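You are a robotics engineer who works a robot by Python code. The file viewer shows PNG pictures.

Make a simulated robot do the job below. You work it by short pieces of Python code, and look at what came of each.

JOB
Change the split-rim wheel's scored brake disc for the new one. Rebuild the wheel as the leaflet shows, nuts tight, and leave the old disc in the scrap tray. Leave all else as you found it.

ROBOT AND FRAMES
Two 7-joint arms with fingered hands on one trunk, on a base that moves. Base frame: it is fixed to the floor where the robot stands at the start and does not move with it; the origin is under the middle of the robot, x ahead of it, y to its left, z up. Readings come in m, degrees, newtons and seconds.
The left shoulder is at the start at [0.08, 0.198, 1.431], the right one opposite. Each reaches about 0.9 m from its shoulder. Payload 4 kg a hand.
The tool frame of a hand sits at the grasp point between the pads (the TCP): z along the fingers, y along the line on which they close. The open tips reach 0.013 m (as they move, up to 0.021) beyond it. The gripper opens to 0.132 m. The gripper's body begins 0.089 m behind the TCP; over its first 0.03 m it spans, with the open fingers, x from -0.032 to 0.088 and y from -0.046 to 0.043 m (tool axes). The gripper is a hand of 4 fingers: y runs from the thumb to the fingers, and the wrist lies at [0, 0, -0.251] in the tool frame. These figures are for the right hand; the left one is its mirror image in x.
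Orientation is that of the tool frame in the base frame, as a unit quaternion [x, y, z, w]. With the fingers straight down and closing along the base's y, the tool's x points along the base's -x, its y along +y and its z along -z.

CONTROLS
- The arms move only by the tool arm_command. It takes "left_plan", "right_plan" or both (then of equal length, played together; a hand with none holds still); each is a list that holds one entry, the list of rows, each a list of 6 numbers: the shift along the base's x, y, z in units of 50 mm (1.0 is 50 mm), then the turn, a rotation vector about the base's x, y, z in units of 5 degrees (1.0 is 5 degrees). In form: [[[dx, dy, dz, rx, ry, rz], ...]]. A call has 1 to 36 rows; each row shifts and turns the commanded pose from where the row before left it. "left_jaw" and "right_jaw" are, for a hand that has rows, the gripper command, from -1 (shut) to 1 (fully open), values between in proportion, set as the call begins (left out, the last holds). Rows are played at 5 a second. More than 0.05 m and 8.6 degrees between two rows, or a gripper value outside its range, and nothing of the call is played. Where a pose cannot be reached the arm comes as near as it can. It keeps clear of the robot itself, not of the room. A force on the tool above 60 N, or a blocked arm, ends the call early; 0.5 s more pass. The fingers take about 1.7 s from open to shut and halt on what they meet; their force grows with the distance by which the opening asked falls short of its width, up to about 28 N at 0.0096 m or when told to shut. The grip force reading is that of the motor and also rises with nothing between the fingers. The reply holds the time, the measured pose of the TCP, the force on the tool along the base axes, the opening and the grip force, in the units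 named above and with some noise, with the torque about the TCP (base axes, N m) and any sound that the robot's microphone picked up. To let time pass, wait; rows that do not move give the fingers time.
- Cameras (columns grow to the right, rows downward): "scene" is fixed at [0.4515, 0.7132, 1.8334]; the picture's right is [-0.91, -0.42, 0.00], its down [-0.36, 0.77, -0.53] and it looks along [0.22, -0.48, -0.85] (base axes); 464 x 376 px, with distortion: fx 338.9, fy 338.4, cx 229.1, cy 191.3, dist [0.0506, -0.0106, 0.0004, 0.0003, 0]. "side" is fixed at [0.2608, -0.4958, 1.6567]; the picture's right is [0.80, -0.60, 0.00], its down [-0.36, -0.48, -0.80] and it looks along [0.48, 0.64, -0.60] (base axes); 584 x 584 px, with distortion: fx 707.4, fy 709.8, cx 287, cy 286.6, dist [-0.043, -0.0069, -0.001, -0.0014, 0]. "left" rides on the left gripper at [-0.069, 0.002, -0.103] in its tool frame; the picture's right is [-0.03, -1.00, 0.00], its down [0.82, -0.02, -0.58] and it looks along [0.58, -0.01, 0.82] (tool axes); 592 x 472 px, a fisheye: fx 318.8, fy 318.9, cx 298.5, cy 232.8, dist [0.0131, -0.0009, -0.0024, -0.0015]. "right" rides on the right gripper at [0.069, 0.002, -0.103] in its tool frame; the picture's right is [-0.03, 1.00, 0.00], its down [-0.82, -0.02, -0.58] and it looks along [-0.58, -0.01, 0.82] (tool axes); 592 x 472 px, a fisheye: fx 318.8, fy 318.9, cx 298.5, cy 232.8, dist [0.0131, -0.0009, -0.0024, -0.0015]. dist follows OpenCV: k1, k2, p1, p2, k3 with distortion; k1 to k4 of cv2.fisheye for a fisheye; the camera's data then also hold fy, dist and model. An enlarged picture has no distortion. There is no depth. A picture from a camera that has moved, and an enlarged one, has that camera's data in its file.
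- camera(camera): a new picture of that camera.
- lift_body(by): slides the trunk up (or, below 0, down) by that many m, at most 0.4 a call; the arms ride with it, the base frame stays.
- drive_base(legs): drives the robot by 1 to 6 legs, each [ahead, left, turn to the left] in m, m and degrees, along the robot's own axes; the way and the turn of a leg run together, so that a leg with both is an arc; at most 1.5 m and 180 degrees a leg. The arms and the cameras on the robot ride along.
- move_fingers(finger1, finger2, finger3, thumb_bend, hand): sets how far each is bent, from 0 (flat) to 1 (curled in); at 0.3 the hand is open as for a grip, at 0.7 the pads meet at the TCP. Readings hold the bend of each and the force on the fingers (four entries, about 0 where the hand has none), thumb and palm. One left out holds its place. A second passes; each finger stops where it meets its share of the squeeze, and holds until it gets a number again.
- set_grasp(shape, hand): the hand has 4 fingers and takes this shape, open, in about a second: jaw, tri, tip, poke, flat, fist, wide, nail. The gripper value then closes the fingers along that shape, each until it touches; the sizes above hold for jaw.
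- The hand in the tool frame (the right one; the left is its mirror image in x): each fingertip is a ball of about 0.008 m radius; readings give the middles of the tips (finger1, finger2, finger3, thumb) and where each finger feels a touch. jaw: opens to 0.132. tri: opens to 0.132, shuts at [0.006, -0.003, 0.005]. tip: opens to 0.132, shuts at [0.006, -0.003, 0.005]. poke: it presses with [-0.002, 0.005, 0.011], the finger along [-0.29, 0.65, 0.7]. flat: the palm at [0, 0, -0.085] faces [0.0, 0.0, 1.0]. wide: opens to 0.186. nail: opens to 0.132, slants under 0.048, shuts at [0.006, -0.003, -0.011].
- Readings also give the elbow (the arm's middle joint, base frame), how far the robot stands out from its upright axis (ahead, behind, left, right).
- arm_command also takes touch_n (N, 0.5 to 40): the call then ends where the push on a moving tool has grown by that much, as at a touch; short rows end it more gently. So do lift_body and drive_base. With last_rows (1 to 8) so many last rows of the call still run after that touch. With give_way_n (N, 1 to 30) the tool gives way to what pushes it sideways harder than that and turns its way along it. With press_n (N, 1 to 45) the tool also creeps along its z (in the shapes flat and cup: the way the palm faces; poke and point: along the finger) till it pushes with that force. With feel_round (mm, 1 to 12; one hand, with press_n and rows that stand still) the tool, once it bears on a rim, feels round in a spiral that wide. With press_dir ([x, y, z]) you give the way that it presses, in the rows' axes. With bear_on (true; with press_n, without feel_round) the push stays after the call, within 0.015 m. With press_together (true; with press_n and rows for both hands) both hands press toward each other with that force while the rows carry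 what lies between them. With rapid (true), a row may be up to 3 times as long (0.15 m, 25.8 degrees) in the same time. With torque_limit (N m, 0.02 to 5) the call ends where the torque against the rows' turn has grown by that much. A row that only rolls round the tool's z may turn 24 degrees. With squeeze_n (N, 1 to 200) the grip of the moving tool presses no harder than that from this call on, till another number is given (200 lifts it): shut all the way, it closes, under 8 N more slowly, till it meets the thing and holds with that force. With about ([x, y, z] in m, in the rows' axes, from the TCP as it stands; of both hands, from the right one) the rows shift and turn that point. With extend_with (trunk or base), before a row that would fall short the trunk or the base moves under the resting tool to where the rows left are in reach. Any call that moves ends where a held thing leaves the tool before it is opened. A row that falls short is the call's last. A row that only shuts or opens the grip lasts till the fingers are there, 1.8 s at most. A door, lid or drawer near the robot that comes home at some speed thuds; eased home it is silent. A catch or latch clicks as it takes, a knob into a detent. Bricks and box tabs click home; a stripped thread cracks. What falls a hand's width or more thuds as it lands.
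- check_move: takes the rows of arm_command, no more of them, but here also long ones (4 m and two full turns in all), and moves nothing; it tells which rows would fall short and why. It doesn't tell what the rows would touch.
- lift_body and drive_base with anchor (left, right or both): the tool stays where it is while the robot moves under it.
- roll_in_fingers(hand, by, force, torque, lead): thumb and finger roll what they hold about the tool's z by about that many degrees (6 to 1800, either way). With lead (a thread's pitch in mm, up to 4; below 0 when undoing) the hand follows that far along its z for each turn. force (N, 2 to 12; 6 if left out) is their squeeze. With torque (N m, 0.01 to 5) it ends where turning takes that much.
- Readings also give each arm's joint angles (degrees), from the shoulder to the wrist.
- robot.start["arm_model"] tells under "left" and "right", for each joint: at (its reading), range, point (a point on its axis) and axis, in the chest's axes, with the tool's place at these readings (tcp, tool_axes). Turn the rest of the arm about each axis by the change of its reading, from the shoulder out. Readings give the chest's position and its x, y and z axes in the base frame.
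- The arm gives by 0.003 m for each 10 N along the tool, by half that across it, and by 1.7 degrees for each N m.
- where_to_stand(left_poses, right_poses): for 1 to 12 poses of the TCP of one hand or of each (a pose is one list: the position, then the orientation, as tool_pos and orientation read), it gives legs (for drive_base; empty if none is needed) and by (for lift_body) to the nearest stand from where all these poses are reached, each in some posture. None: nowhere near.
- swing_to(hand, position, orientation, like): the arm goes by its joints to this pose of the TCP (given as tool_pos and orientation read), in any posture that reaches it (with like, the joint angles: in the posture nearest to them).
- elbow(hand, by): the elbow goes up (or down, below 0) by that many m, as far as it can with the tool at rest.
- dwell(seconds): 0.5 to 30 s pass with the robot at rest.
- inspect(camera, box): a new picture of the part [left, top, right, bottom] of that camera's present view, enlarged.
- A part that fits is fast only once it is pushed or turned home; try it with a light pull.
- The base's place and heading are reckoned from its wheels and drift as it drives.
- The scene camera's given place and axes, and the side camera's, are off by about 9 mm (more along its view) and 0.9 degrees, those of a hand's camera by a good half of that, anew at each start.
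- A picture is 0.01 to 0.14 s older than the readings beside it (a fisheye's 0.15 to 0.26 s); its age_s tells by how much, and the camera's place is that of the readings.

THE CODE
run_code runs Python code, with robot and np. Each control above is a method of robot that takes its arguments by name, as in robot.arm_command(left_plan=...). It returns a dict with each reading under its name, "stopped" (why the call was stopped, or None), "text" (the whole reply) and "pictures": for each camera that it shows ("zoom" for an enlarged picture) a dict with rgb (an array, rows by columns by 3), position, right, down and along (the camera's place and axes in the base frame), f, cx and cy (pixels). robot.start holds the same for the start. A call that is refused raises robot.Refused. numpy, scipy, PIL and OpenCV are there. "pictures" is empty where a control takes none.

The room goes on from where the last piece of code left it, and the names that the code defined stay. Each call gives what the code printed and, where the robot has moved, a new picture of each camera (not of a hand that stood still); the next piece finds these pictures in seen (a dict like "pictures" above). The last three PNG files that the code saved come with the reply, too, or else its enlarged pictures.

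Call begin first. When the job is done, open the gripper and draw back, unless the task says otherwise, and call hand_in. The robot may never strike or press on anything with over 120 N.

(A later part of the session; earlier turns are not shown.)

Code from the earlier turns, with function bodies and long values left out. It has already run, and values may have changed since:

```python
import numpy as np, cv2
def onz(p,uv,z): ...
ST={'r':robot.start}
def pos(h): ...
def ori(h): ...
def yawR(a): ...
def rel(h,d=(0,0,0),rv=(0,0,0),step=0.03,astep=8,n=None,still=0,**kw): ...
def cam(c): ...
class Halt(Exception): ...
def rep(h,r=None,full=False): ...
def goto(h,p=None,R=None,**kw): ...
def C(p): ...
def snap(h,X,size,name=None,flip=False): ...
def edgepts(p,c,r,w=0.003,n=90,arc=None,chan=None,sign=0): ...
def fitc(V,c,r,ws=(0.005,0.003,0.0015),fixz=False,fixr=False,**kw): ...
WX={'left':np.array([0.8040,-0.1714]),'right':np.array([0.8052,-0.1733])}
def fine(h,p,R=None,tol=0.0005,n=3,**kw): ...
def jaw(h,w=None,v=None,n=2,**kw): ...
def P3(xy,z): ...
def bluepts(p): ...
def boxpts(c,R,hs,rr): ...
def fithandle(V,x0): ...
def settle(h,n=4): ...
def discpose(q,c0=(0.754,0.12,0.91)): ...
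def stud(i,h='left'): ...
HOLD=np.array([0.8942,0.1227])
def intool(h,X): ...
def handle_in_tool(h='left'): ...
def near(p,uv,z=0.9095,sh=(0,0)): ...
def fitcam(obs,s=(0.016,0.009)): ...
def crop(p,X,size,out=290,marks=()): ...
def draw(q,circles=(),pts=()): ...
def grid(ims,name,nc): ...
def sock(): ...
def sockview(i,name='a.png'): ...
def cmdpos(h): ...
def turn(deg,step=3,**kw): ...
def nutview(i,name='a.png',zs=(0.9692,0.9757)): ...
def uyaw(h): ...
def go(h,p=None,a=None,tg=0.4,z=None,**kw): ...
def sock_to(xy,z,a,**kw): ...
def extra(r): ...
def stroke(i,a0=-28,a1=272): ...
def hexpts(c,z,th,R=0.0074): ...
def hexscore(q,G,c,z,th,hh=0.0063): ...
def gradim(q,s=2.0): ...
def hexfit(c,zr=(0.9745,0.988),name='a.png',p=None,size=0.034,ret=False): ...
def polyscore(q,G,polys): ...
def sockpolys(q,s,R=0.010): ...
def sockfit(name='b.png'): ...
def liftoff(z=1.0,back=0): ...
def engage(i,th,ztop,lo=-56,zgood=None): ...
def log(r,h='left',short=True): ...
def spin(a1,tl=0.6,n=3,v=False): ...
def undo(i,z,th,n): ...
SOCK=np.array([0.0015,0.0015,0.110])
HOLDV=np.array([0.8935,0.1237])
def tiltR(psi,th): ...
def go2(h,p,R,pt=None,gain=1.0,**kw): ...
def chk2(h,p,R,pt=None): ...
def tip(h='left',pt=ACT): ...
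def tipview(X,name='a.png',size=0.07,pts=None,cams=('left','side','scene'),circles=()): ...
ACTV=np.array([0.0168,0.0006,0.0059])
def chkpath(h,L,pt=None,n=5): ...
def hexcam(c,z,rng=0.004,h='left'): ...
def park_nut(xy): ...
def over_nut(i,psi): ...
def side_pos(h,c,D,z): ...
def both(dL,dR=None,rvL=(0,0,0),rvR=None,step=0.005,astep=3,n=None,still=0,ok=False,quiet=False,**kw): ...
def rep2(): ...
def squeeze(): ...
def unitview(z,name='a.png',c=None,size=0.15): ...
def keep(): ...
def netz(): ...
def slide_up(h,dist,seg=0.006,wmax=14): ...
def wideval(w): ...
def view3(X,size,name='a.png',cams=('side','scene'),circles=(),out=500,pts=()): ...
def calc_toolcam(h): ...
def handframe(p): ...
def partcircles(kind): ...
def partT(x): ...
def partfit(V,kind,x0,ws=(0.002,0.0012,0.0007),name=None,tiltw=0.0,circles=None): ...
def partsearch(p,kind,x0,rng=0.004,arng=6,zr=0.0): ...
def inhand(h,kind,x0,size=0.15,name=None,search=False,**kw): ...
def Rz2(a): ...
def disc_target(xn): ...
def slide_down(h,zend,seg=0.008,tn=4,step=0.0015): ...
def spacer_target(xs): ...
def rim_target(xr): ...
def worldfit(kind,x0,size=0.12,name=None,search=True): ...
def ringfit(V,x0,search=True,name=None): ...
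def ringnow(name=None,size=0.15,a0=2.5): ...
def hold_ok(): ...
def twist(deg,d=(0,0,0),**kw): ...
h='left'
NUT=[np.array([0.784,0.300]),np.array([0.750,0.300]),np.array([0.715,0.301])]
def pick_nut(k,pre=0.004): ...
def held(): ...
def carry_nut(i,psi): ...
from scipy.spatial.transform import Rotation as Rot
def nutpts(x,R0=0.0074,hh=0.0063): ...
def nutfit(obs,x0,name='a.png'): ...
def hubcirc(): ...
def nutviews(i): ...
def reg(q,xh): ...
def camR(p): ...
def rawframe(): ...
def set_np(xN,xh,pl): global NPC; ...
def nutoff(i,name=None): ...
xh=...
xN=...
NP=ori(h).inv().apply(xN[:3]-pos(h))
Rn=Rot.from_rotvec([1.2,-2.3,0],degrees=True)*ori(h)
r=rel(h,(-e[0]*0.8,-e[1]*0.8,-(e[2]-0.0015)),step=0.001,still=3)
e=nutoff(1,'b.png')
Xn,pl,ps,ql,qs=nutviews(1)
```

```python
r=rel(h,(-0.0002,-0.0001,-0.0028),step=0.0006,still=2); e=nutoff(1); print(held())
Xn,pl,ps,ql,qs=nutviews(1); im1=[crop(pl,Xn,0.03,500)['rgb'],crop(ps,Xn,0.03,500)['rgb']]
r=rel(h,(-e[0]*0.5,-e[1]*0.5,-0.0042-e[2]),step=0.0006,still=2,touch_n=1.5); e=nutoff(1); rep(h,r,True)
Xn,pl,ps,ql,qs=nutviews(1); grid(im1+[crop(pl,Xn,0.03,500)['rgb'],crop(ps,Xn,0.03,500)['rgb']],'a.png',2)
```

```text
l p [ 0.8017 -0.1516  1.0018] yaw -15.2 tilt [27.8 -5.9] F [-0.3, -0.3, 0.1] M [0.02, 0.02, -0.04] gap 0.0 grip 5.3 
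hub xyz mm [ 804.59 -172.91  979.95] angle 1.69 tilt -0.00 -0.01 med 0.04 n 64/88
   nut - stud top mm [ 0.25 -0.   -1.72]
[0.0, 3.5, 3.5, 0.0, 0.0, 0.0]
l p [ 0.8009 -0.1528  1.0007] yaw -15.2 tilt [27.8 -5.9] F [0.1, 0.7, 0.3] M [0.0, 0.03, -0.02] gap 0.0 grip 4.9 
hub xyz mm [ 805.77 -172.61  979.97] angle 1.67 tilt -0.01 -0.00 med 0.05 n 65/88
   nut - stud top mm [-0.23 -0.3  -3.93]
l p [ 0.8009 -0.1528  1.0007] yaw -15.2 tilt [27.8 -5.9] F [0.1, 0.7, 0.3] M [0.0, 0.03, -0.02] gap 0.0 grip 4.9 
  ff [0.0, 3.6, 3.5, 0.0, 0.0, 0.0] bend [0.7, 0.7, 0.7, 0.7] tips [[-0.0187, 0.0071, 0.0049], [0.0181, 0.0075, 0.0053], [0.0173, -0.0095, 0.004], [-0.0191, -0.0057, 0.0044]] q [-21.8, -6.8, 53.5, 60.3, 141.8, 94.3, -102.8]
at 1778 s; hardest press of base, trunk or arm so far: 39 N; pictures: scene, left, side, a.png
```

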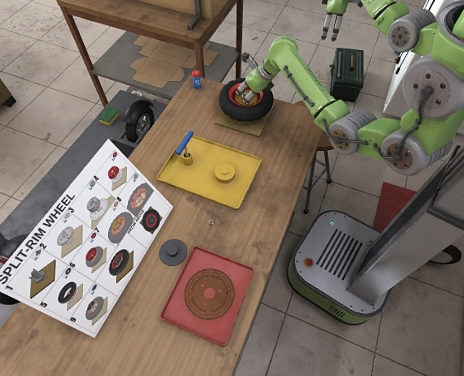

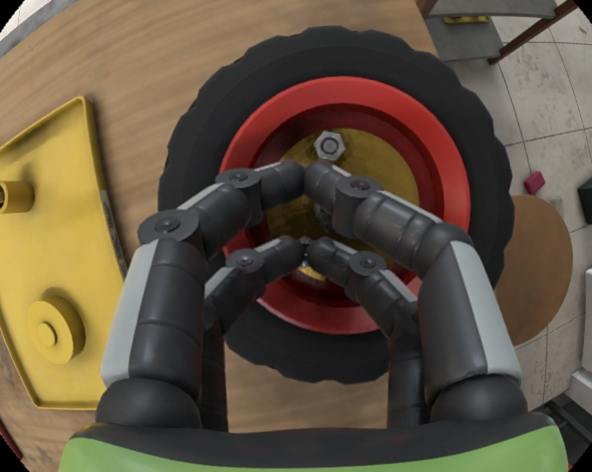

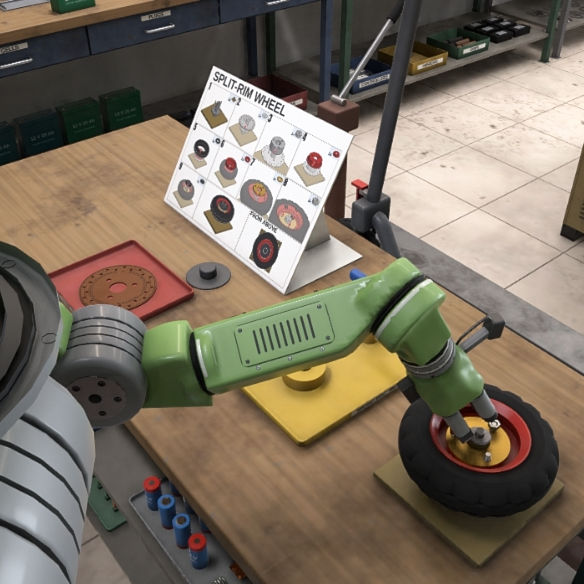

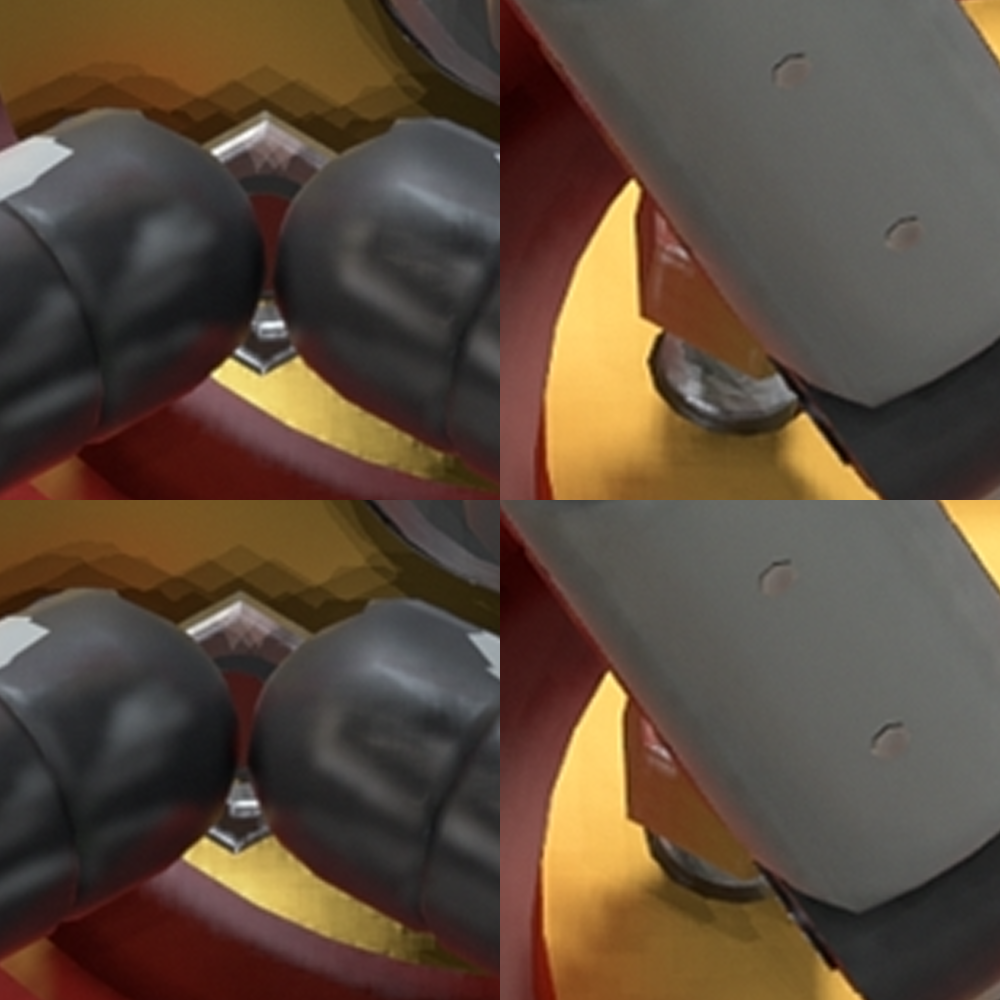

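```python
r=jaw(h,0.016,n=6); rep(h,r,True)
r=rel(h,(0,0,0.012),step=0.002,still=1)
r=rel(h,(0,0,0.035),step=0.01)
r=go2(h,P3((0.79,-0.05),1.04),tiltR(15,35),ACTV,step=0.02,astep=6,quiet=True)
r=go2(h,P3((0.78,0.15),1.03),tiltR(45,35),ACTV,step=0.02,astep=6,quiet=True,still=1)
hexfit(stud(1),name='c.png')
r=go2(h,P3(NUT[2],0.98),tiltR(45,35),ACTV,step=0.02,astep=6,quiet=True)
pick_nut(2)
rep(h,None,True)
```

```text
l p [ 0.8009 -0.1529  1.0008] yaw -15.2 tilt [27.8 -5.9] F [-0.6, -0.7, 0.2] M [0.03, 0.0, 0.0] gap 0.0152 grip 0.0 
l p [ 0.8009 -0.1529  1.0008] yaw -15.2 tilt [27.8 -5.9] F [-0.6, -0.7, 0.2] M [0.03, 0.0, 0.0] gap 0.0152 grip 0.0 
  ff [0.0, 0.0, 0.0, 0.0, 0.0, 0.1] bend [0.65, 0.65, 0.65, 0.66] tips [[-0.0182, 0.0169, 0.0047], [0.0179, 0.0156, 0.0055], [0.0186, -0.0158, 0.0055], [-0.0184, -0.0161, 0.0068]] q [-21.8, -6.8, 53.5, 60.3, 141.8, 94.3, -102.8]
l p [ 0.8005 -0.1525  1.0115] yaw -15.2 tilt [27.8 -5.9] F [0.9, -0.6, 0.0] M [-0.02, 0.04, 0.01] gap 0.0152 grip 0.1 
l p [ 0.7991 -0.1529  1.0469] yaw -15.2 tilt [27.8 -5.9] F [0.1, -0.4, 0.9] M [0.04, -0.04, -0.04] gap 0.0152 grip 0.1 
nut top z 0.9798 corner angle 44 score 13.0 lat 0.1
hex at [0.7159 0.3024] angle 44 score 14.3  nut - tips mm [1.  0.3] tip z 0.9052
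hex at [0.7164 0.3007] angle 44 score 14.6  nut - tips mm [ 0.2 -1.6] tip z 0.8993
l p [0.7239 0.308  0.9048] yaw 41.8 tilt [24.7 21.7] F [0.9, -0.1, 1.3] M [-0.03, 0.01, 0.01] gap 0.0199 grip 0.1 STOP
[0.7158 0.3015 0.8903]
l p [0.724  0.3077 0.9044] yaw 41.9 tilt [24.6 22.1] F [-0.2, 0.5, 6.6] M [0.07, 0.14, -0.01] gap 0.0208 grip 0.0 
[0.7159 0.3013 0.8899]
hex at [0.7164 0.3002] angle 42 score 14.7  nut - tips mm [ 0.5 -1.1] tip z 0.8899
l p [0.724  0.3077 0.9044] yaw 41.9 tilt [24.6 22.1] F [-0.2, 0.5, 6.6] M [0.07, 0.14, -0.01] gap 0.0208 grip 0.0 
  ff [0.1, 5.9, 0.8, 0.1, 0.0, 0.0] bend [0.64, 0.64, 0.64, 0.64] tips [[-0.0181, 0.0176, 0.005], [0.018, 0.0178, 0.0048], [0.0178, -0.0187, 0.0049], [-0.0187, -0.0193, 0.0062]] q [29.9, -25.2, 44.0, 76.1, 145.7, 73.4, -85.8]
at 1799 s; hardest press of base, trunk or arm so far: 39 N; pictures: scene, left, side, c.png, b.png, a.png
```

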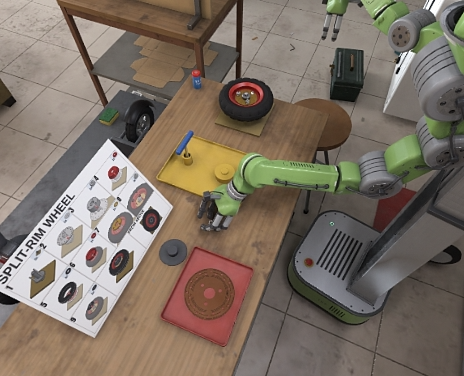

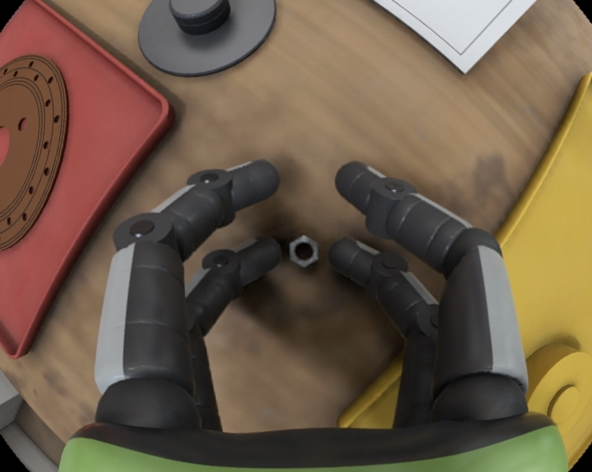

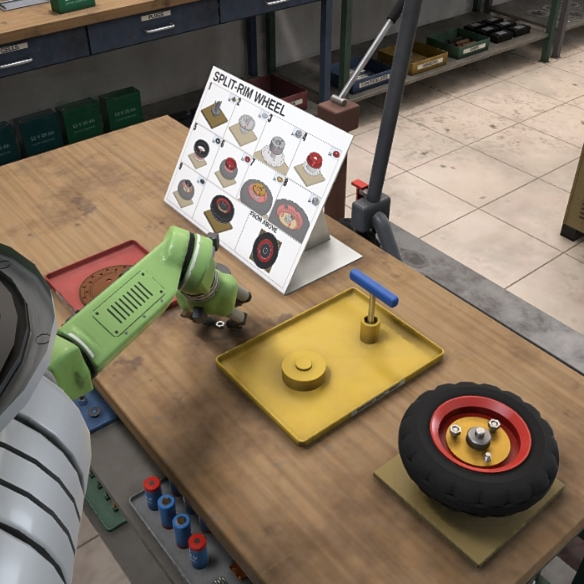

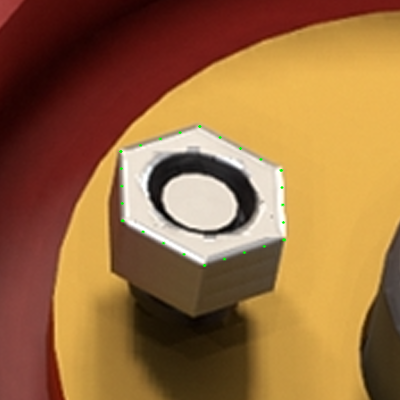

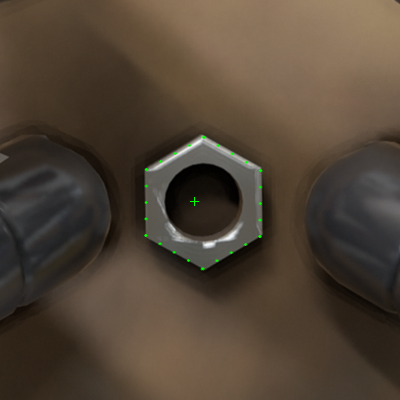

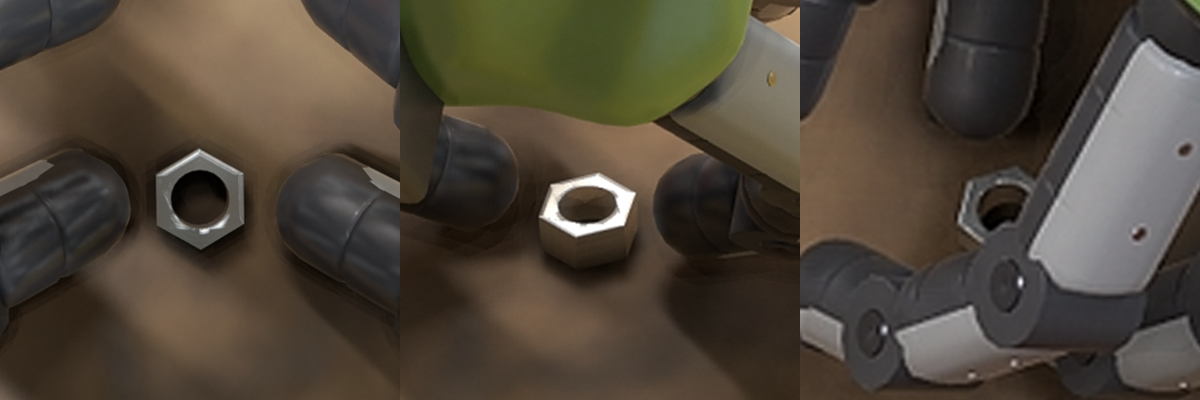

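```python
r=jaw(h,v=-1,n=6,squeeze_n=5); rep(h,r,True)
r=rel(h,(0,0,0.008),step=0.001,still=1); r=rel(h,(0,0,0.010),step=0.002,still=2); rep(h,r,True); print(r.get('left_touch'))
tipview(tip(h,ACTV)-np.array([0,0,0.006]),'c.png',size=0.05,pts=[tip(h,ACTV)])
```

```text
l p [0.7245 0.3073 0.9051] yaw 41.7 tilt [24.8 22. ] F [-0.3, 1.7, 9.2] M [-0.04, 0.1, -0.02] gap 0.0011 grip 5.1 
l p [0.7245 0.3073 0.9051] yaw 41.7 tilt [24.8 22. ] F [-0.3, 1.7, 9.2] M [-0.04, 0.1, -0.02] gap 0.0011 grip 5.1 
  ff [0.1, 8.9, 4.7, 0.1, 0.1, 0.1] bend [0.7, 0.69, 0.71, 0.7] tips [[-0.0186, 0.0072, 0.0034], [0.0181, 0.0109, 0.0045], [0.0179, -0.0061, 0.0041], [-0.0191, -0.0042, 0.0059]] q [30.0, -25.1, 44.0, 76.1, 145.7, 73.5, -86.0]
l p [0.7244 0.3066 0.9095] yaw 41.9 tilt [24.6 21.9] F [-0.3, -0.7, 0.2] M [-0.04, 0.01, -0.03] gap 0.0003 grip 5.2 
l p [0.7215 0.3067 0.9181] yaw 41.9 tilt [24.6 21.9] F [0.1, -0.4, 0.4] M [-0.01, 0.02, 0.02] gap 0.0003 grip 5.0 
l p [0.7215 0.3067 0.9181] yaw 41.9 tilt [24.6 21.9] F [0.1, -0.4, 0.4] M [-0.01, 0.02, 0.02] gap 0.0003 grip 5.0 
  ff [0.0, 3.4, 3.2, 0.0, 0.1, 0.0] bend [0.7, 0.69, 0.71, 0.7] tips [[-0.0186, 0.0072, 0.0034], [0.0188, 0.01, 0.0045], [0.0182, -0.0066, 0.0043], [-0.0191, -0.0042, 0.0059]] q [30.1, -26.4, 45.8, 77.8, 145.2, 76.2, -87.5]
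[None, [0.0216, 0.0089, 0.0124], [0.0207, -0.0045, 0.0131], None]
at 1804 s; hardest press of base, trunk or arm so far: 39 N; pictures: scene, left, side, c.png
```

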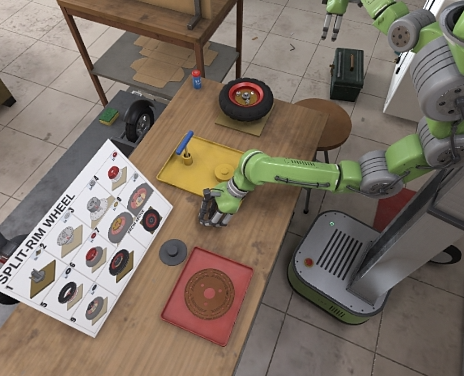

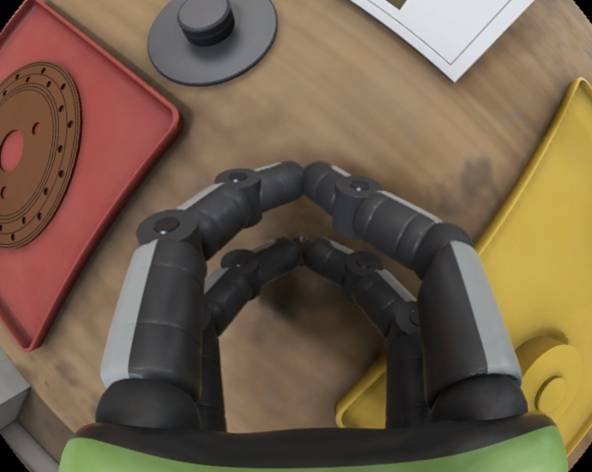

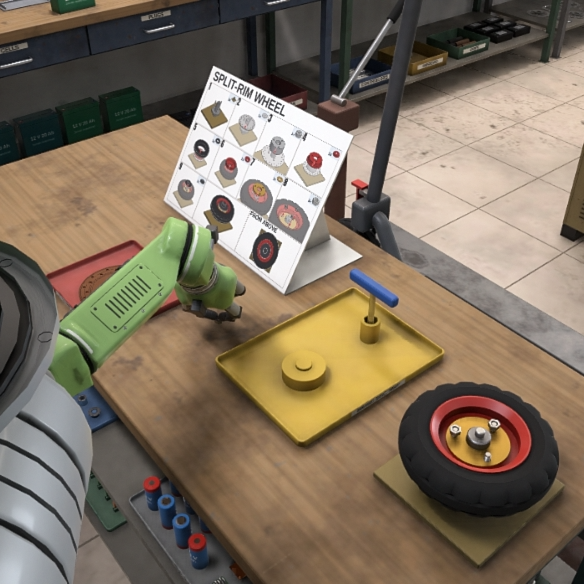

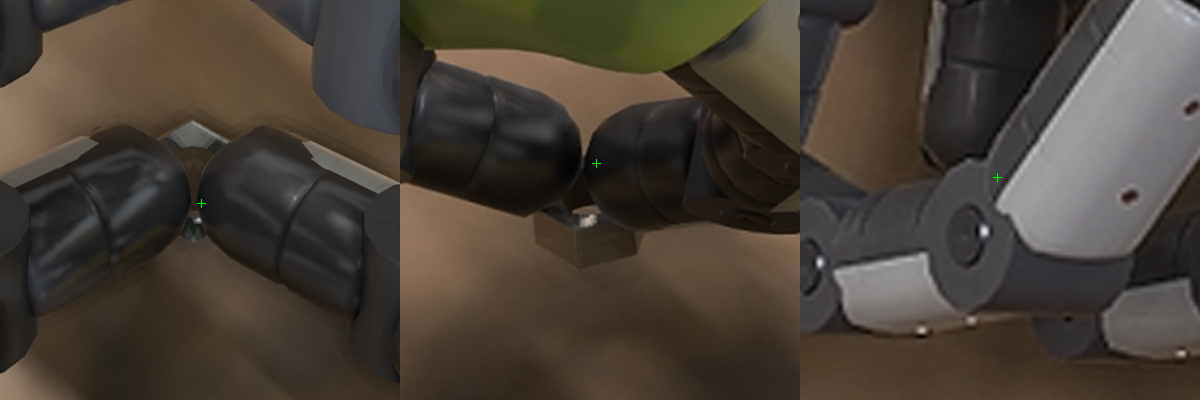

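```python
carry_nut(2,12)
r=go2(h,P3(stud(2),0.992),tiltR(12,30),NP,step=0.002,astep=2,still=3); print(held(), r['left_joint angles'])
Xn,pl,ps,ql,qs=nutviews(2)
xh=partfit([pl],'hub',np.r_[WX['left'],0.979,2.1,0,0],ws=(0.003,0.002,0.0012,0.0007),circles=hubcirc(),tiltw=3,name='b.png')
grid([draw(ql,[],[]),draw(qs,[],[P3(stud(2),0.979)])],'a.png',2)
```

```text
l p [ 0.8006 -0.1964  1.0137] yaw 12.0 tilt [32.3  6.7] F [0.3, -0.2, 0.2] M [-0.04, 0.0, 0.03] gap 0.0003 grip 4.8 
[0.0, 3.0, 3.1, 0.1, 0.0, 0.0]
l p [ 0.805  -0.1962  1.0165] yaw 12.0 tilt [28.   6.1] F [-0.3, 0.0, 1.2] M [0.03, -0.01, 0.01] gap 0.0003 grip 4.5 
[0.1, 3.1, 3.2, 0.1, 0.0, 0.0] [-31.3, 9.2, 45.8, 50.8, 123.1, 105.3, -72.8]
hub xyz mm [ 804.64 -171.73  979.99] angle 1.81 tilt 0.00 -0.00 med 0.03 n 55/88
at 1825 s; hardest press of base, trunk or arm so far: 39 N; pictures: scene, left, side, b.png, a.png
```

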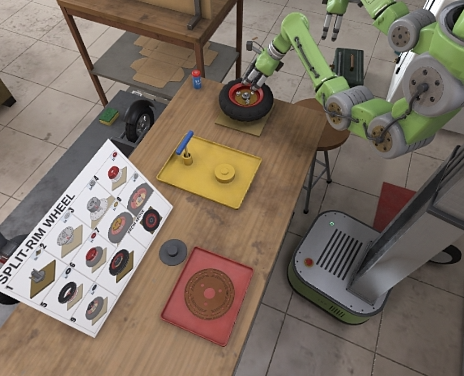

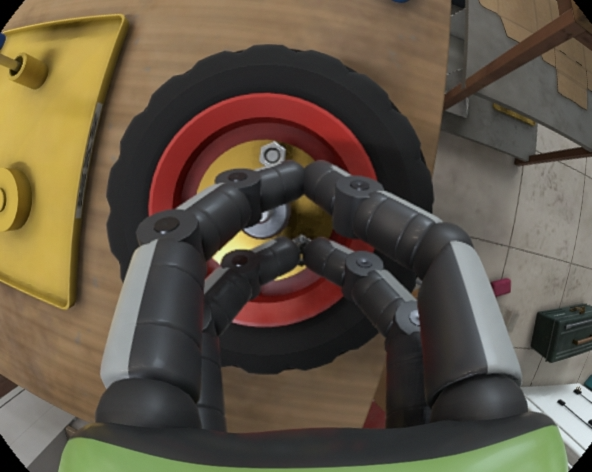

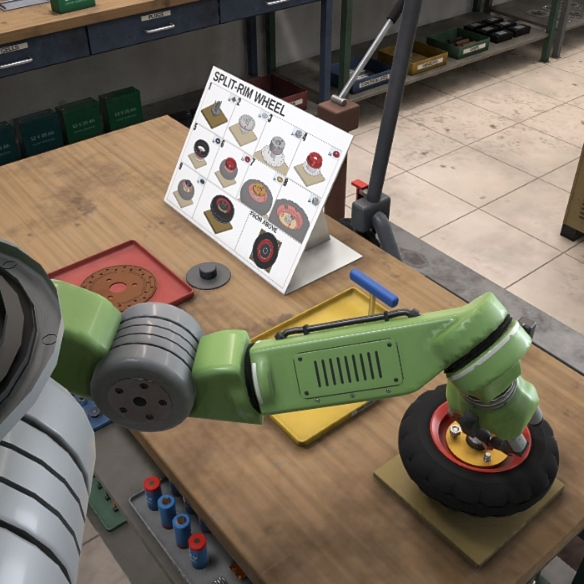

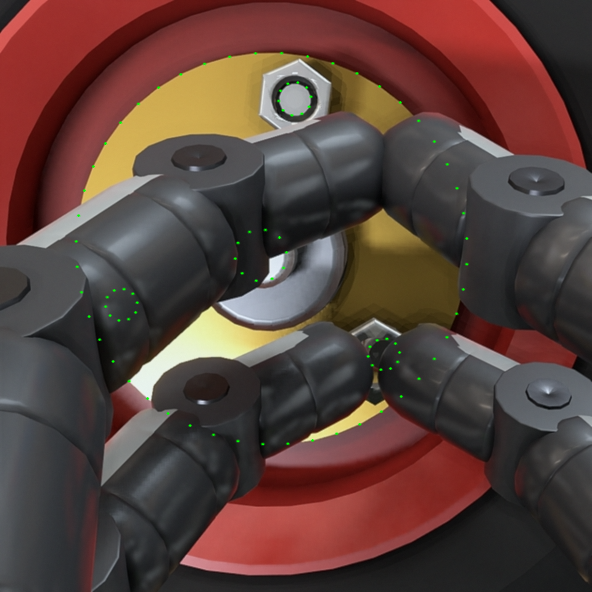

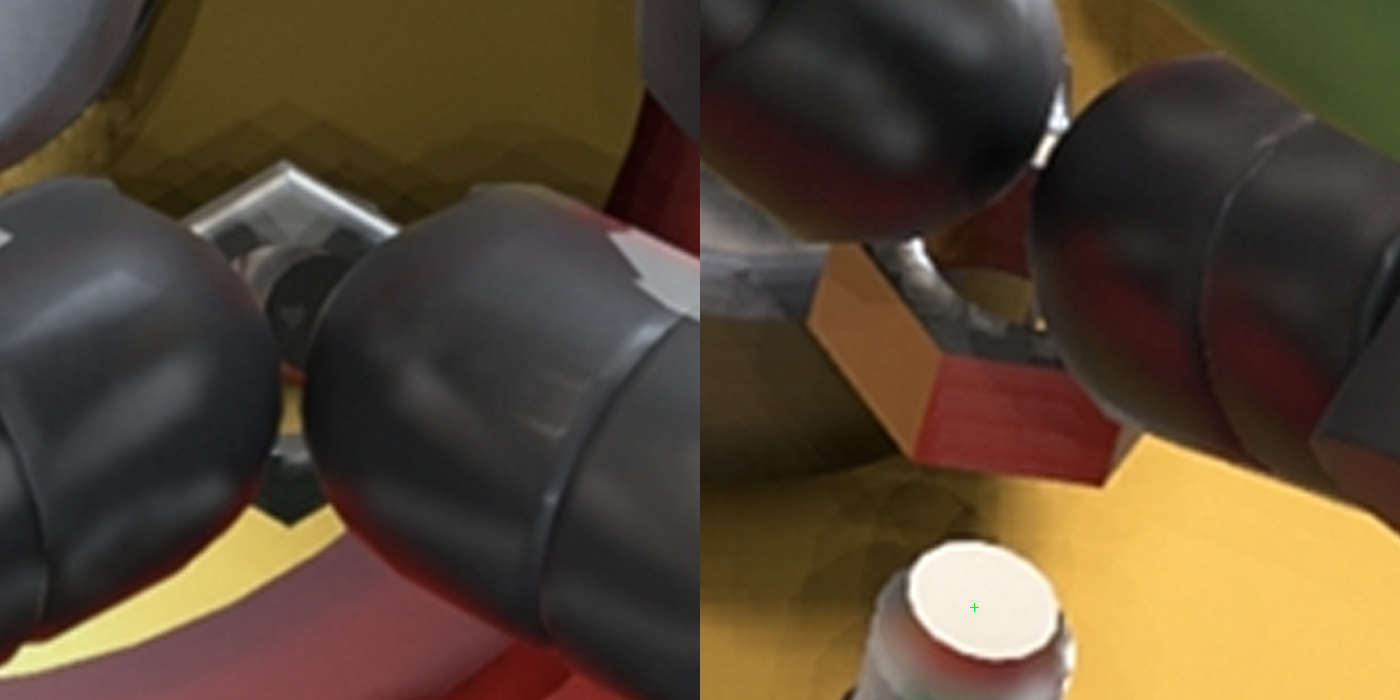

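```python
xN=nutfit([(reg(ql,xh),[('T',0,(285,172)),('B',0,(283,158)),('T',3,(291,527))]),(qs,[('T',3,(240,352)),('B',2,(108,320)),('B',3,(214,460)),('B',4,(402,488))])],np.r_[Xn,12,0,0],name='c.png')
SC=onz(qs,[(284,601)],0.979); print('offset mm',(xN[:2]-stud(2))*1000, 'stud top by side',SC,stud(2))
set_np(xN,xh,pl); NP=ori(h).inv().apply(xN[:3]-pos(h)); print(NP,NPC)
assert abs(xN[4])<6 and abs(xN[5])<8
Rn=Rot.from_rotvec([-0.7*xN[4],-0.8*xN[5],0],degrees=True)*ori(h)
dC=np.array([0.0003,0,0])
r=go2(h,P3(stud(2),0.9855),Rn,NP,step=0.0015,astep=1,still=3); e=nutoff(2)-dC
r=rel(h,(-e[0],-e[1],-(e[2]-0.0035)),step=0.001,still=3); e=nutoff(2)-dC
r=rel(h,(-e[0]*0.8,-e[1]*0.8,-(e[2]-0.0017)),step=0.001,still=3); e=nutoff(2,'b.png')-dC
print(held())
Xn,pl,ps,ql,qs=nutviews(2); grid([draw(ql,[],[]),draw(qs,[],[P3(stud(2),0.979)])],'a.png',2)
```

```text
nut bottom centre [ 0.7913 -0.1963  0.9924] ang 13.8 tilt -0.0 1.2 rms 0.09 mm
offset mm [0.6184 2.3205] stud top by side [ 0.7912 -0.1986  0.979 ] [ 0.7907 -0.1986]
[0.0237 0.0027 0.0141] [ 0.0967 -0.0029  0.122 ]
l p [ 0.8037 -0.1983  1.0094] yaw 12.1 tilt [28.4  6. ] F [1.0, -0.3, 0.1] M [0.0, 0.0, -0.01] gap 0.0003 grip 4.6 
hub xyz mm [ 803.88 -171.61  981.17] angle 1.47 tilt -0.01 -0.00 med 0.06 n 56/88
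   nut - stud top mm [0.42 0.15 6.18]
l p [ 0.8038 -0.1987  1.0067] yaw 12.0 tilt [28.4  6. ] F [-0.7, 0.6, 0.0] M [0.0, 0.01, -0.04] gap 0.0003 grip 4.7 
hub xyz mm [ 806.53 -171.89  979.63] angle 1.72 tilt -0.00 0.00 med 0.04 n 53/88
   nut - stud top mm [0.04 0.45 3.52]
l p [ 0.8048 -0.1983  1.0049] yaw 12.0 tilt [28.4  6. ] F [-0.1, -0.4, 0.2] M [0.05, 0.01, 0.03] gap 0.0003 grip 5.0 
hub xyz mm [ 804.26 -171.9   980.46] angle 1.49 tilt 0.00 -0.00 med 0.05 n 60/88
   nut - stud top mm [ 0.82 -0.56  2.19]
[0.0, 3.1, 3.1, 0.1, 0.0, 0.0]
at 1829 s; hardest press of base, trunk or arm so far: 39 N; pictures: scene, left, side, c.png, b.png, a.png
```

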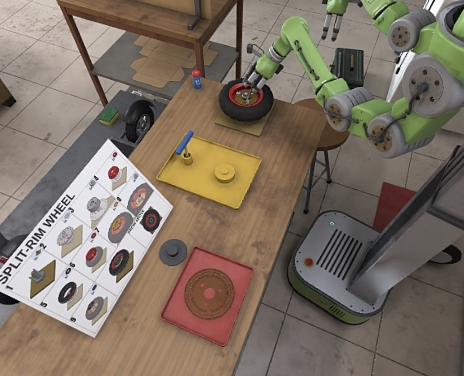

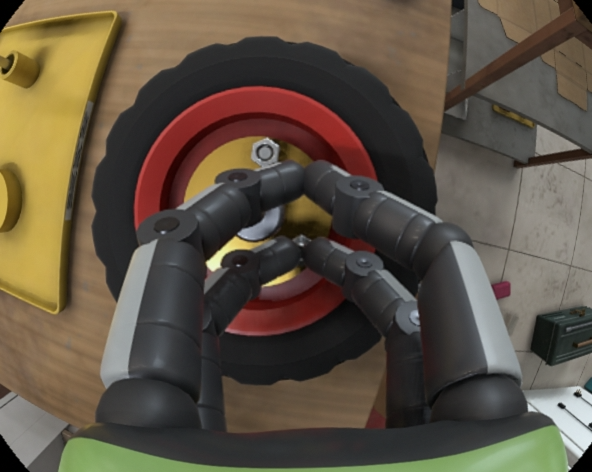

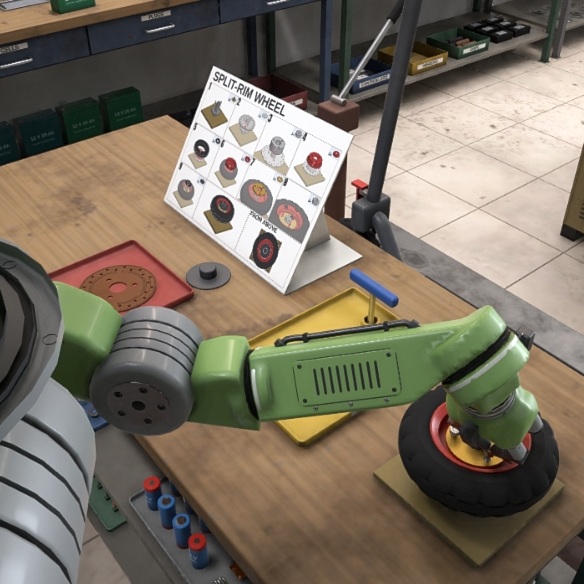

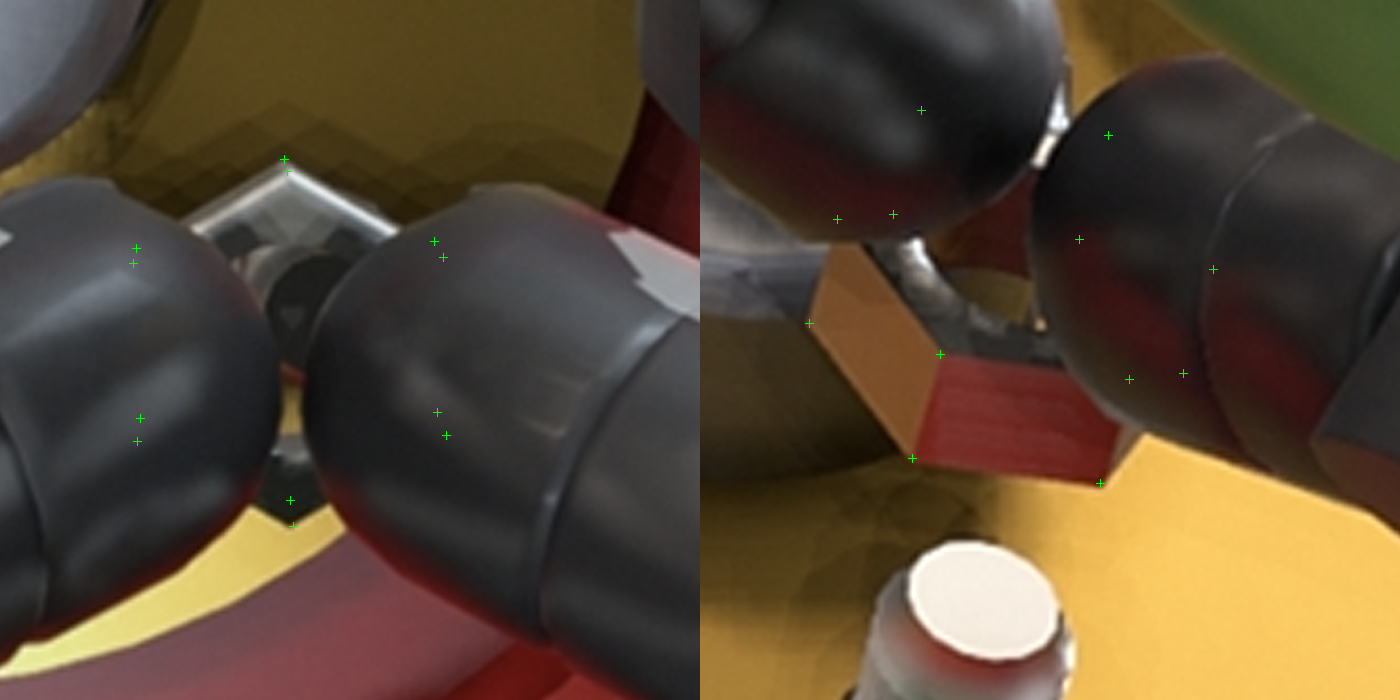

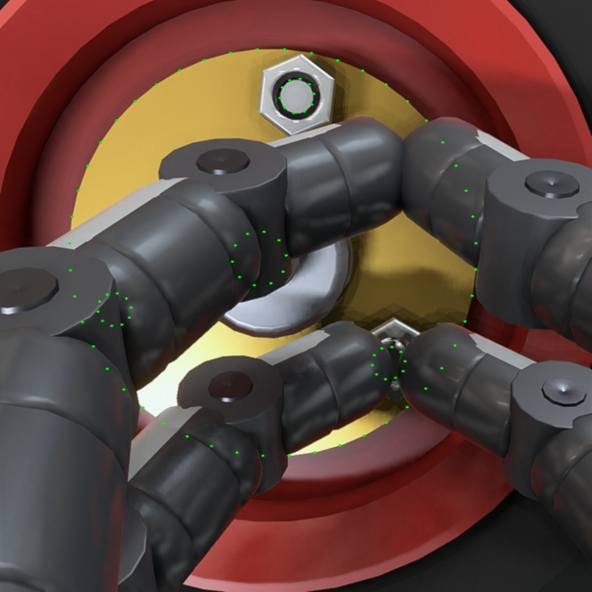

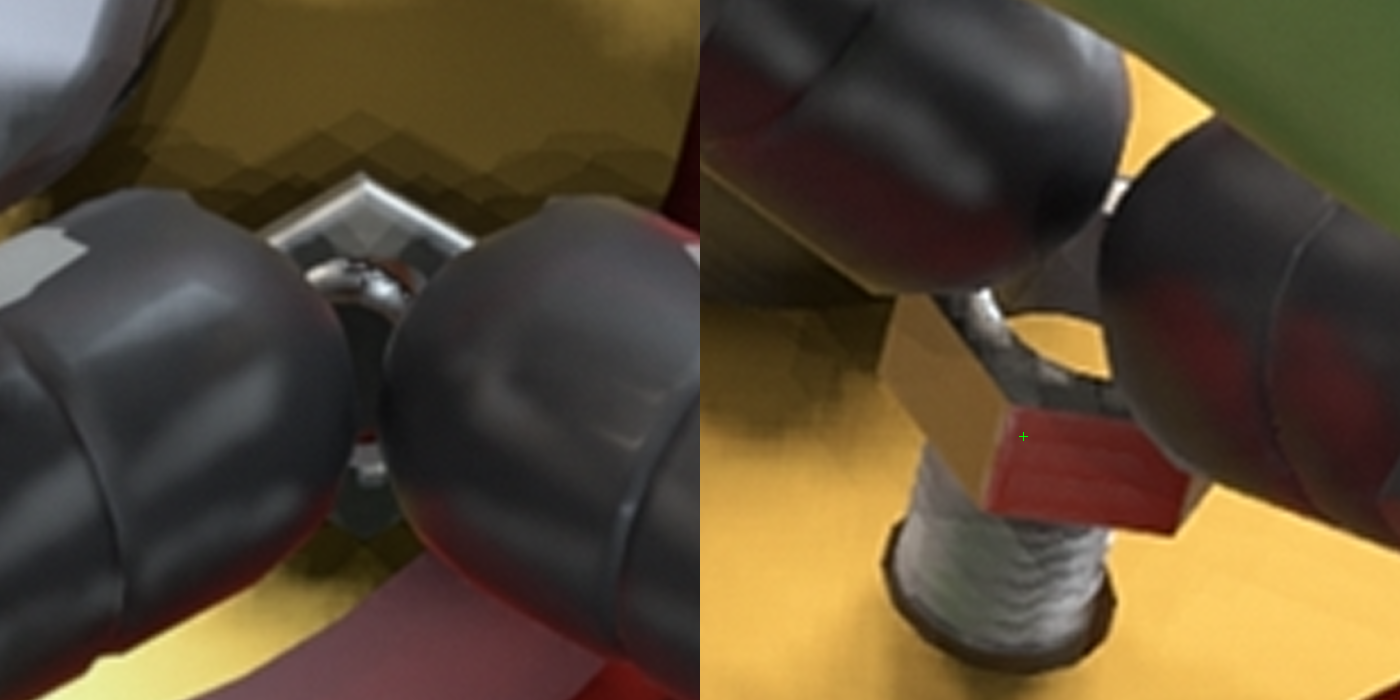

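```python
r=rel(h,(-0.0005,0.0004,-0.0014),step=0.0006,still=3); e=nutoff(2)-dC
if np.abs(e[:2]).max()>0.0006:
    r=rel(h,(-e[0]*0.7,-e[1]*0.7,0),step=0.0006,still=3); e=nutoff(2)-dC
r=rel(h,(-e[0]*0.5,-e[1]*0.5,-0.0018-e[2]),step=0.0006,still=2); e=nutoff(2)-dC; print(held())
Xn,pl,ps,ql,qs=nutviews(2); im1=[crop(pl,Xn,0.03,500)['rgb'],crop(ps,Xn,0.03,500)['rgb']]
r=rel(h,(-e[0]*0.5,-e[1]*0.5,-0.0042-e[2]),step=0.0006,still=2,touch_n=1.5); e=nutoff(2); rep(h,r,True)
Xn,pl,ps,ql,qs=nutviews(2); grid(im1+[crop(pl,Xn,0.03,500)['rgb'],crop(ps,Xn,0.03,500)['rgb']],'a.png',2)
```

```text
l p [ 0.8032 -0.1987  1.0035] yaw 12.1 tilt [28.4  6. ] F [-0.1, 0.6, -0.3] M [-0.01, -0.01, 0.04] gap 0.0003 grip 4.9 
hub xyz mm [ 803.74 -172.08  980.34] angle 1.57 tilt 0.00 -0.00 med 0.06 n 58/88
   nut - stud top mm [-0.03 -0.49  0.72]
l p [ 0.8034 -0.1988  1.0009] yaw 12.1 tilt [28.4  6. ] F [0.8, -0.1, 0.4] M [0.0, -0.02, -0.01] gap 0.0003 grip 5.3 
hub xyz mm [ 804.75 -171.66  979.13] angle 1.38 tilt -0.01 -0.01 med 0.07 n 56/88
   nut - stud top mm [-0.55 -0.1  -1.88]
[0.1, 3.2, 3.1, 0.0, 0.0, 0.0]
l p [ 0.8029 -0.1978  0.9993] yaw 12.0 tilt [28.3  5.9] F [-0.6, -1.4, 0.0] M [-0.02, 0.06, -0.01] gap 0.0001 grip 4.7 STOP
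hub xyz mm [ 804.44 -171.93  979.82] angle 1.57 tilt 0.00 -0.00 med 0.04 n 55/88
   nut - stud top mm [-0.11 -0.43 -3.91]
l p [ 0.8029 -0.1978  0.9993] yaw 12.0 tilt [28.3  5.9] F [-0.6, -1.4, 0.0] M [-0.02, 0.06, -0.01] gap 0.0001 grip 4.7 STOP
  ff [0.0, 3.1, 3.8, 0.0, 0.0, 0.0] bend [0.7, 0.69, 0.71, 0.7] tips [[-0.0186, 0.0072, 0.0034], [0.0185, 0.0096, 0.0052], [0.0182, -0.0066, 0.0043], [-0.0191, -0.0042, 0.0059]] q [-31.6, 9.2, 43.5, 50.9, 124.3, 101.9, -69.8]
at 1834 s; hardest press of base, trunk or arm so far: 39 N; pictures: scene, left, side, a.png
```

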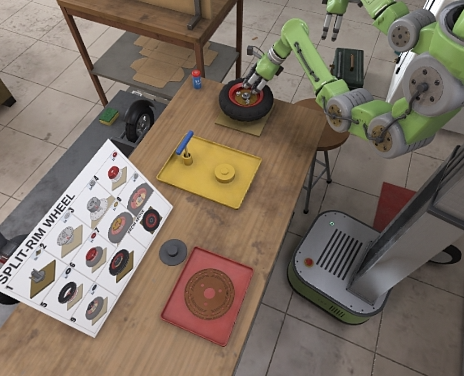

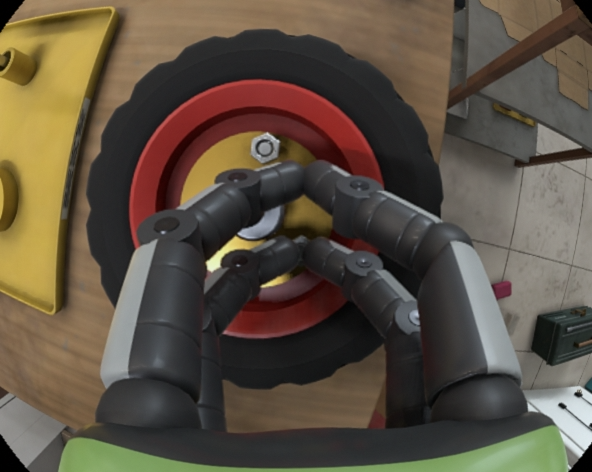

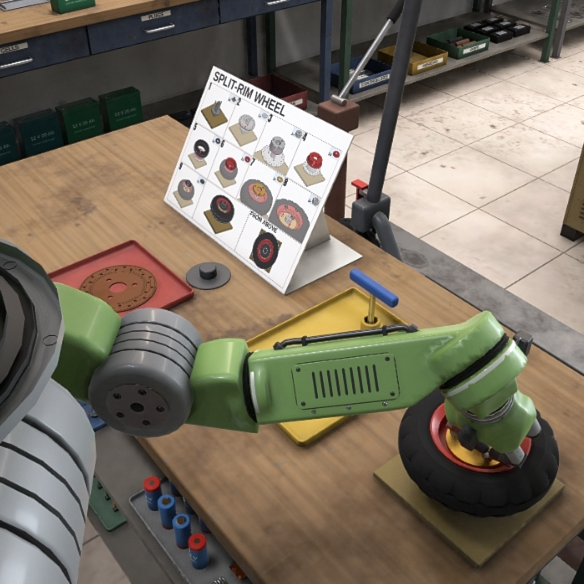

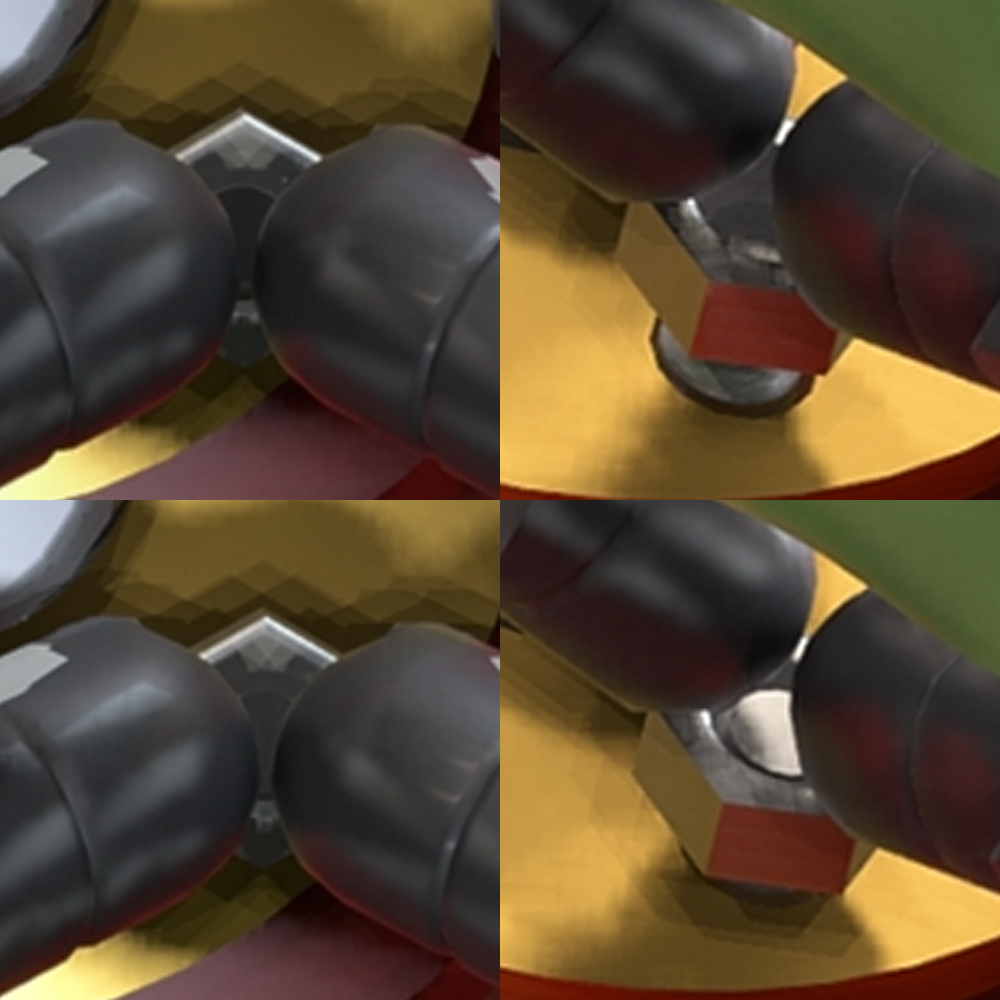

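```python
r=jaw(h,0.016,n=6); rep(h,r,True)
r=rel(h,(0,0,0.012),step=0.002,still=1)
r=rel(h,(0,0,0.04),step=0.01)
r=go2(h,P3((0.79,-0.05),1.06),tiltR(30,20),ACTV,step=0.02,astep=6,quiet=True)
r=go2(h,P3((0.80,0.12),1.08),yawR(60),None,step=0.02,astep=6,still=1)
ims=[]; NZ={}
for i in range(3):
    NZ[i]=hexfit(stud(i),name=None); ims.append(ST['im'])
grid(ims,'a.png',3)
print(HOLD,HOLDV,SOCK)
```

```text
l p [ 0.8032 -0.1975  0.9993] yaw 12.1 tilt [28.5  5.9] F [0.2, -0.5, -0.4] M [-0.02, -0.01, 0.01] gap 0.0157 grip 0.1 
l p [ 0.8032 -0.1975  0.9993] yaw 12.1 tilt [28.5  5.9] F [0.2, -0.5, -0.4] M [-0.02, -0.01, 0.01] gap 0.0157 grip 0.1 
  ff [0.0, 0.1, 0.0, 0.0, 0.0, 0.1] bend [0.65, 0.65, 0.65, 0.65] tips [[-0.0183, 0.0163, 0.005], [0.0177, 0.0155, 0.0063], [0.0184, -0.0161, 0.0055], [-0.0186, -0.0161, 0.0052]] q [-31.6, 9.2, 43.5, 50.9, 124.2, 101.9, -69.8]
l p [ 0.8032 -0.1981  1.0118] yaw 12.1 tilt [28.5  5.9] F [-0.4, 0.1, -0.9] M [0.02, -0.02, 0.0] gap 0.0157 grip 0.1 
l p [ 0.8039 -0.1991  1.0527] yaw 11.9 tilt [28.5  5.8] F [-0.8, -0.8, -0.1] M [0.02, 0.02, 0.01] gap 0.0157 grip 0.1 
l p [0.8    0.1187 1.079 ] yaw 59.6 tilt [-0.1 -0.3] F [0.8, 0.5, -0.2] M [-0.02, 0.02, -0.01] gap 0.0157 grip 0.0 
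nut top z 0.9804 corner angle 6 score 13.7 lat 0.0
nut top z 0.9798 corner angle 45 score 12.7 lat 0.1
nut top z 0.9803 corner angle 12 score 12.9 lat 0.4
[0.8942 0.1227] [0.8935 0.1237] [0.0015 0.0015 0.11  ]
at 1843 s; hardest press of base, trunk or arm so far: 39 N; pictures: scene, left, side, a.png
```

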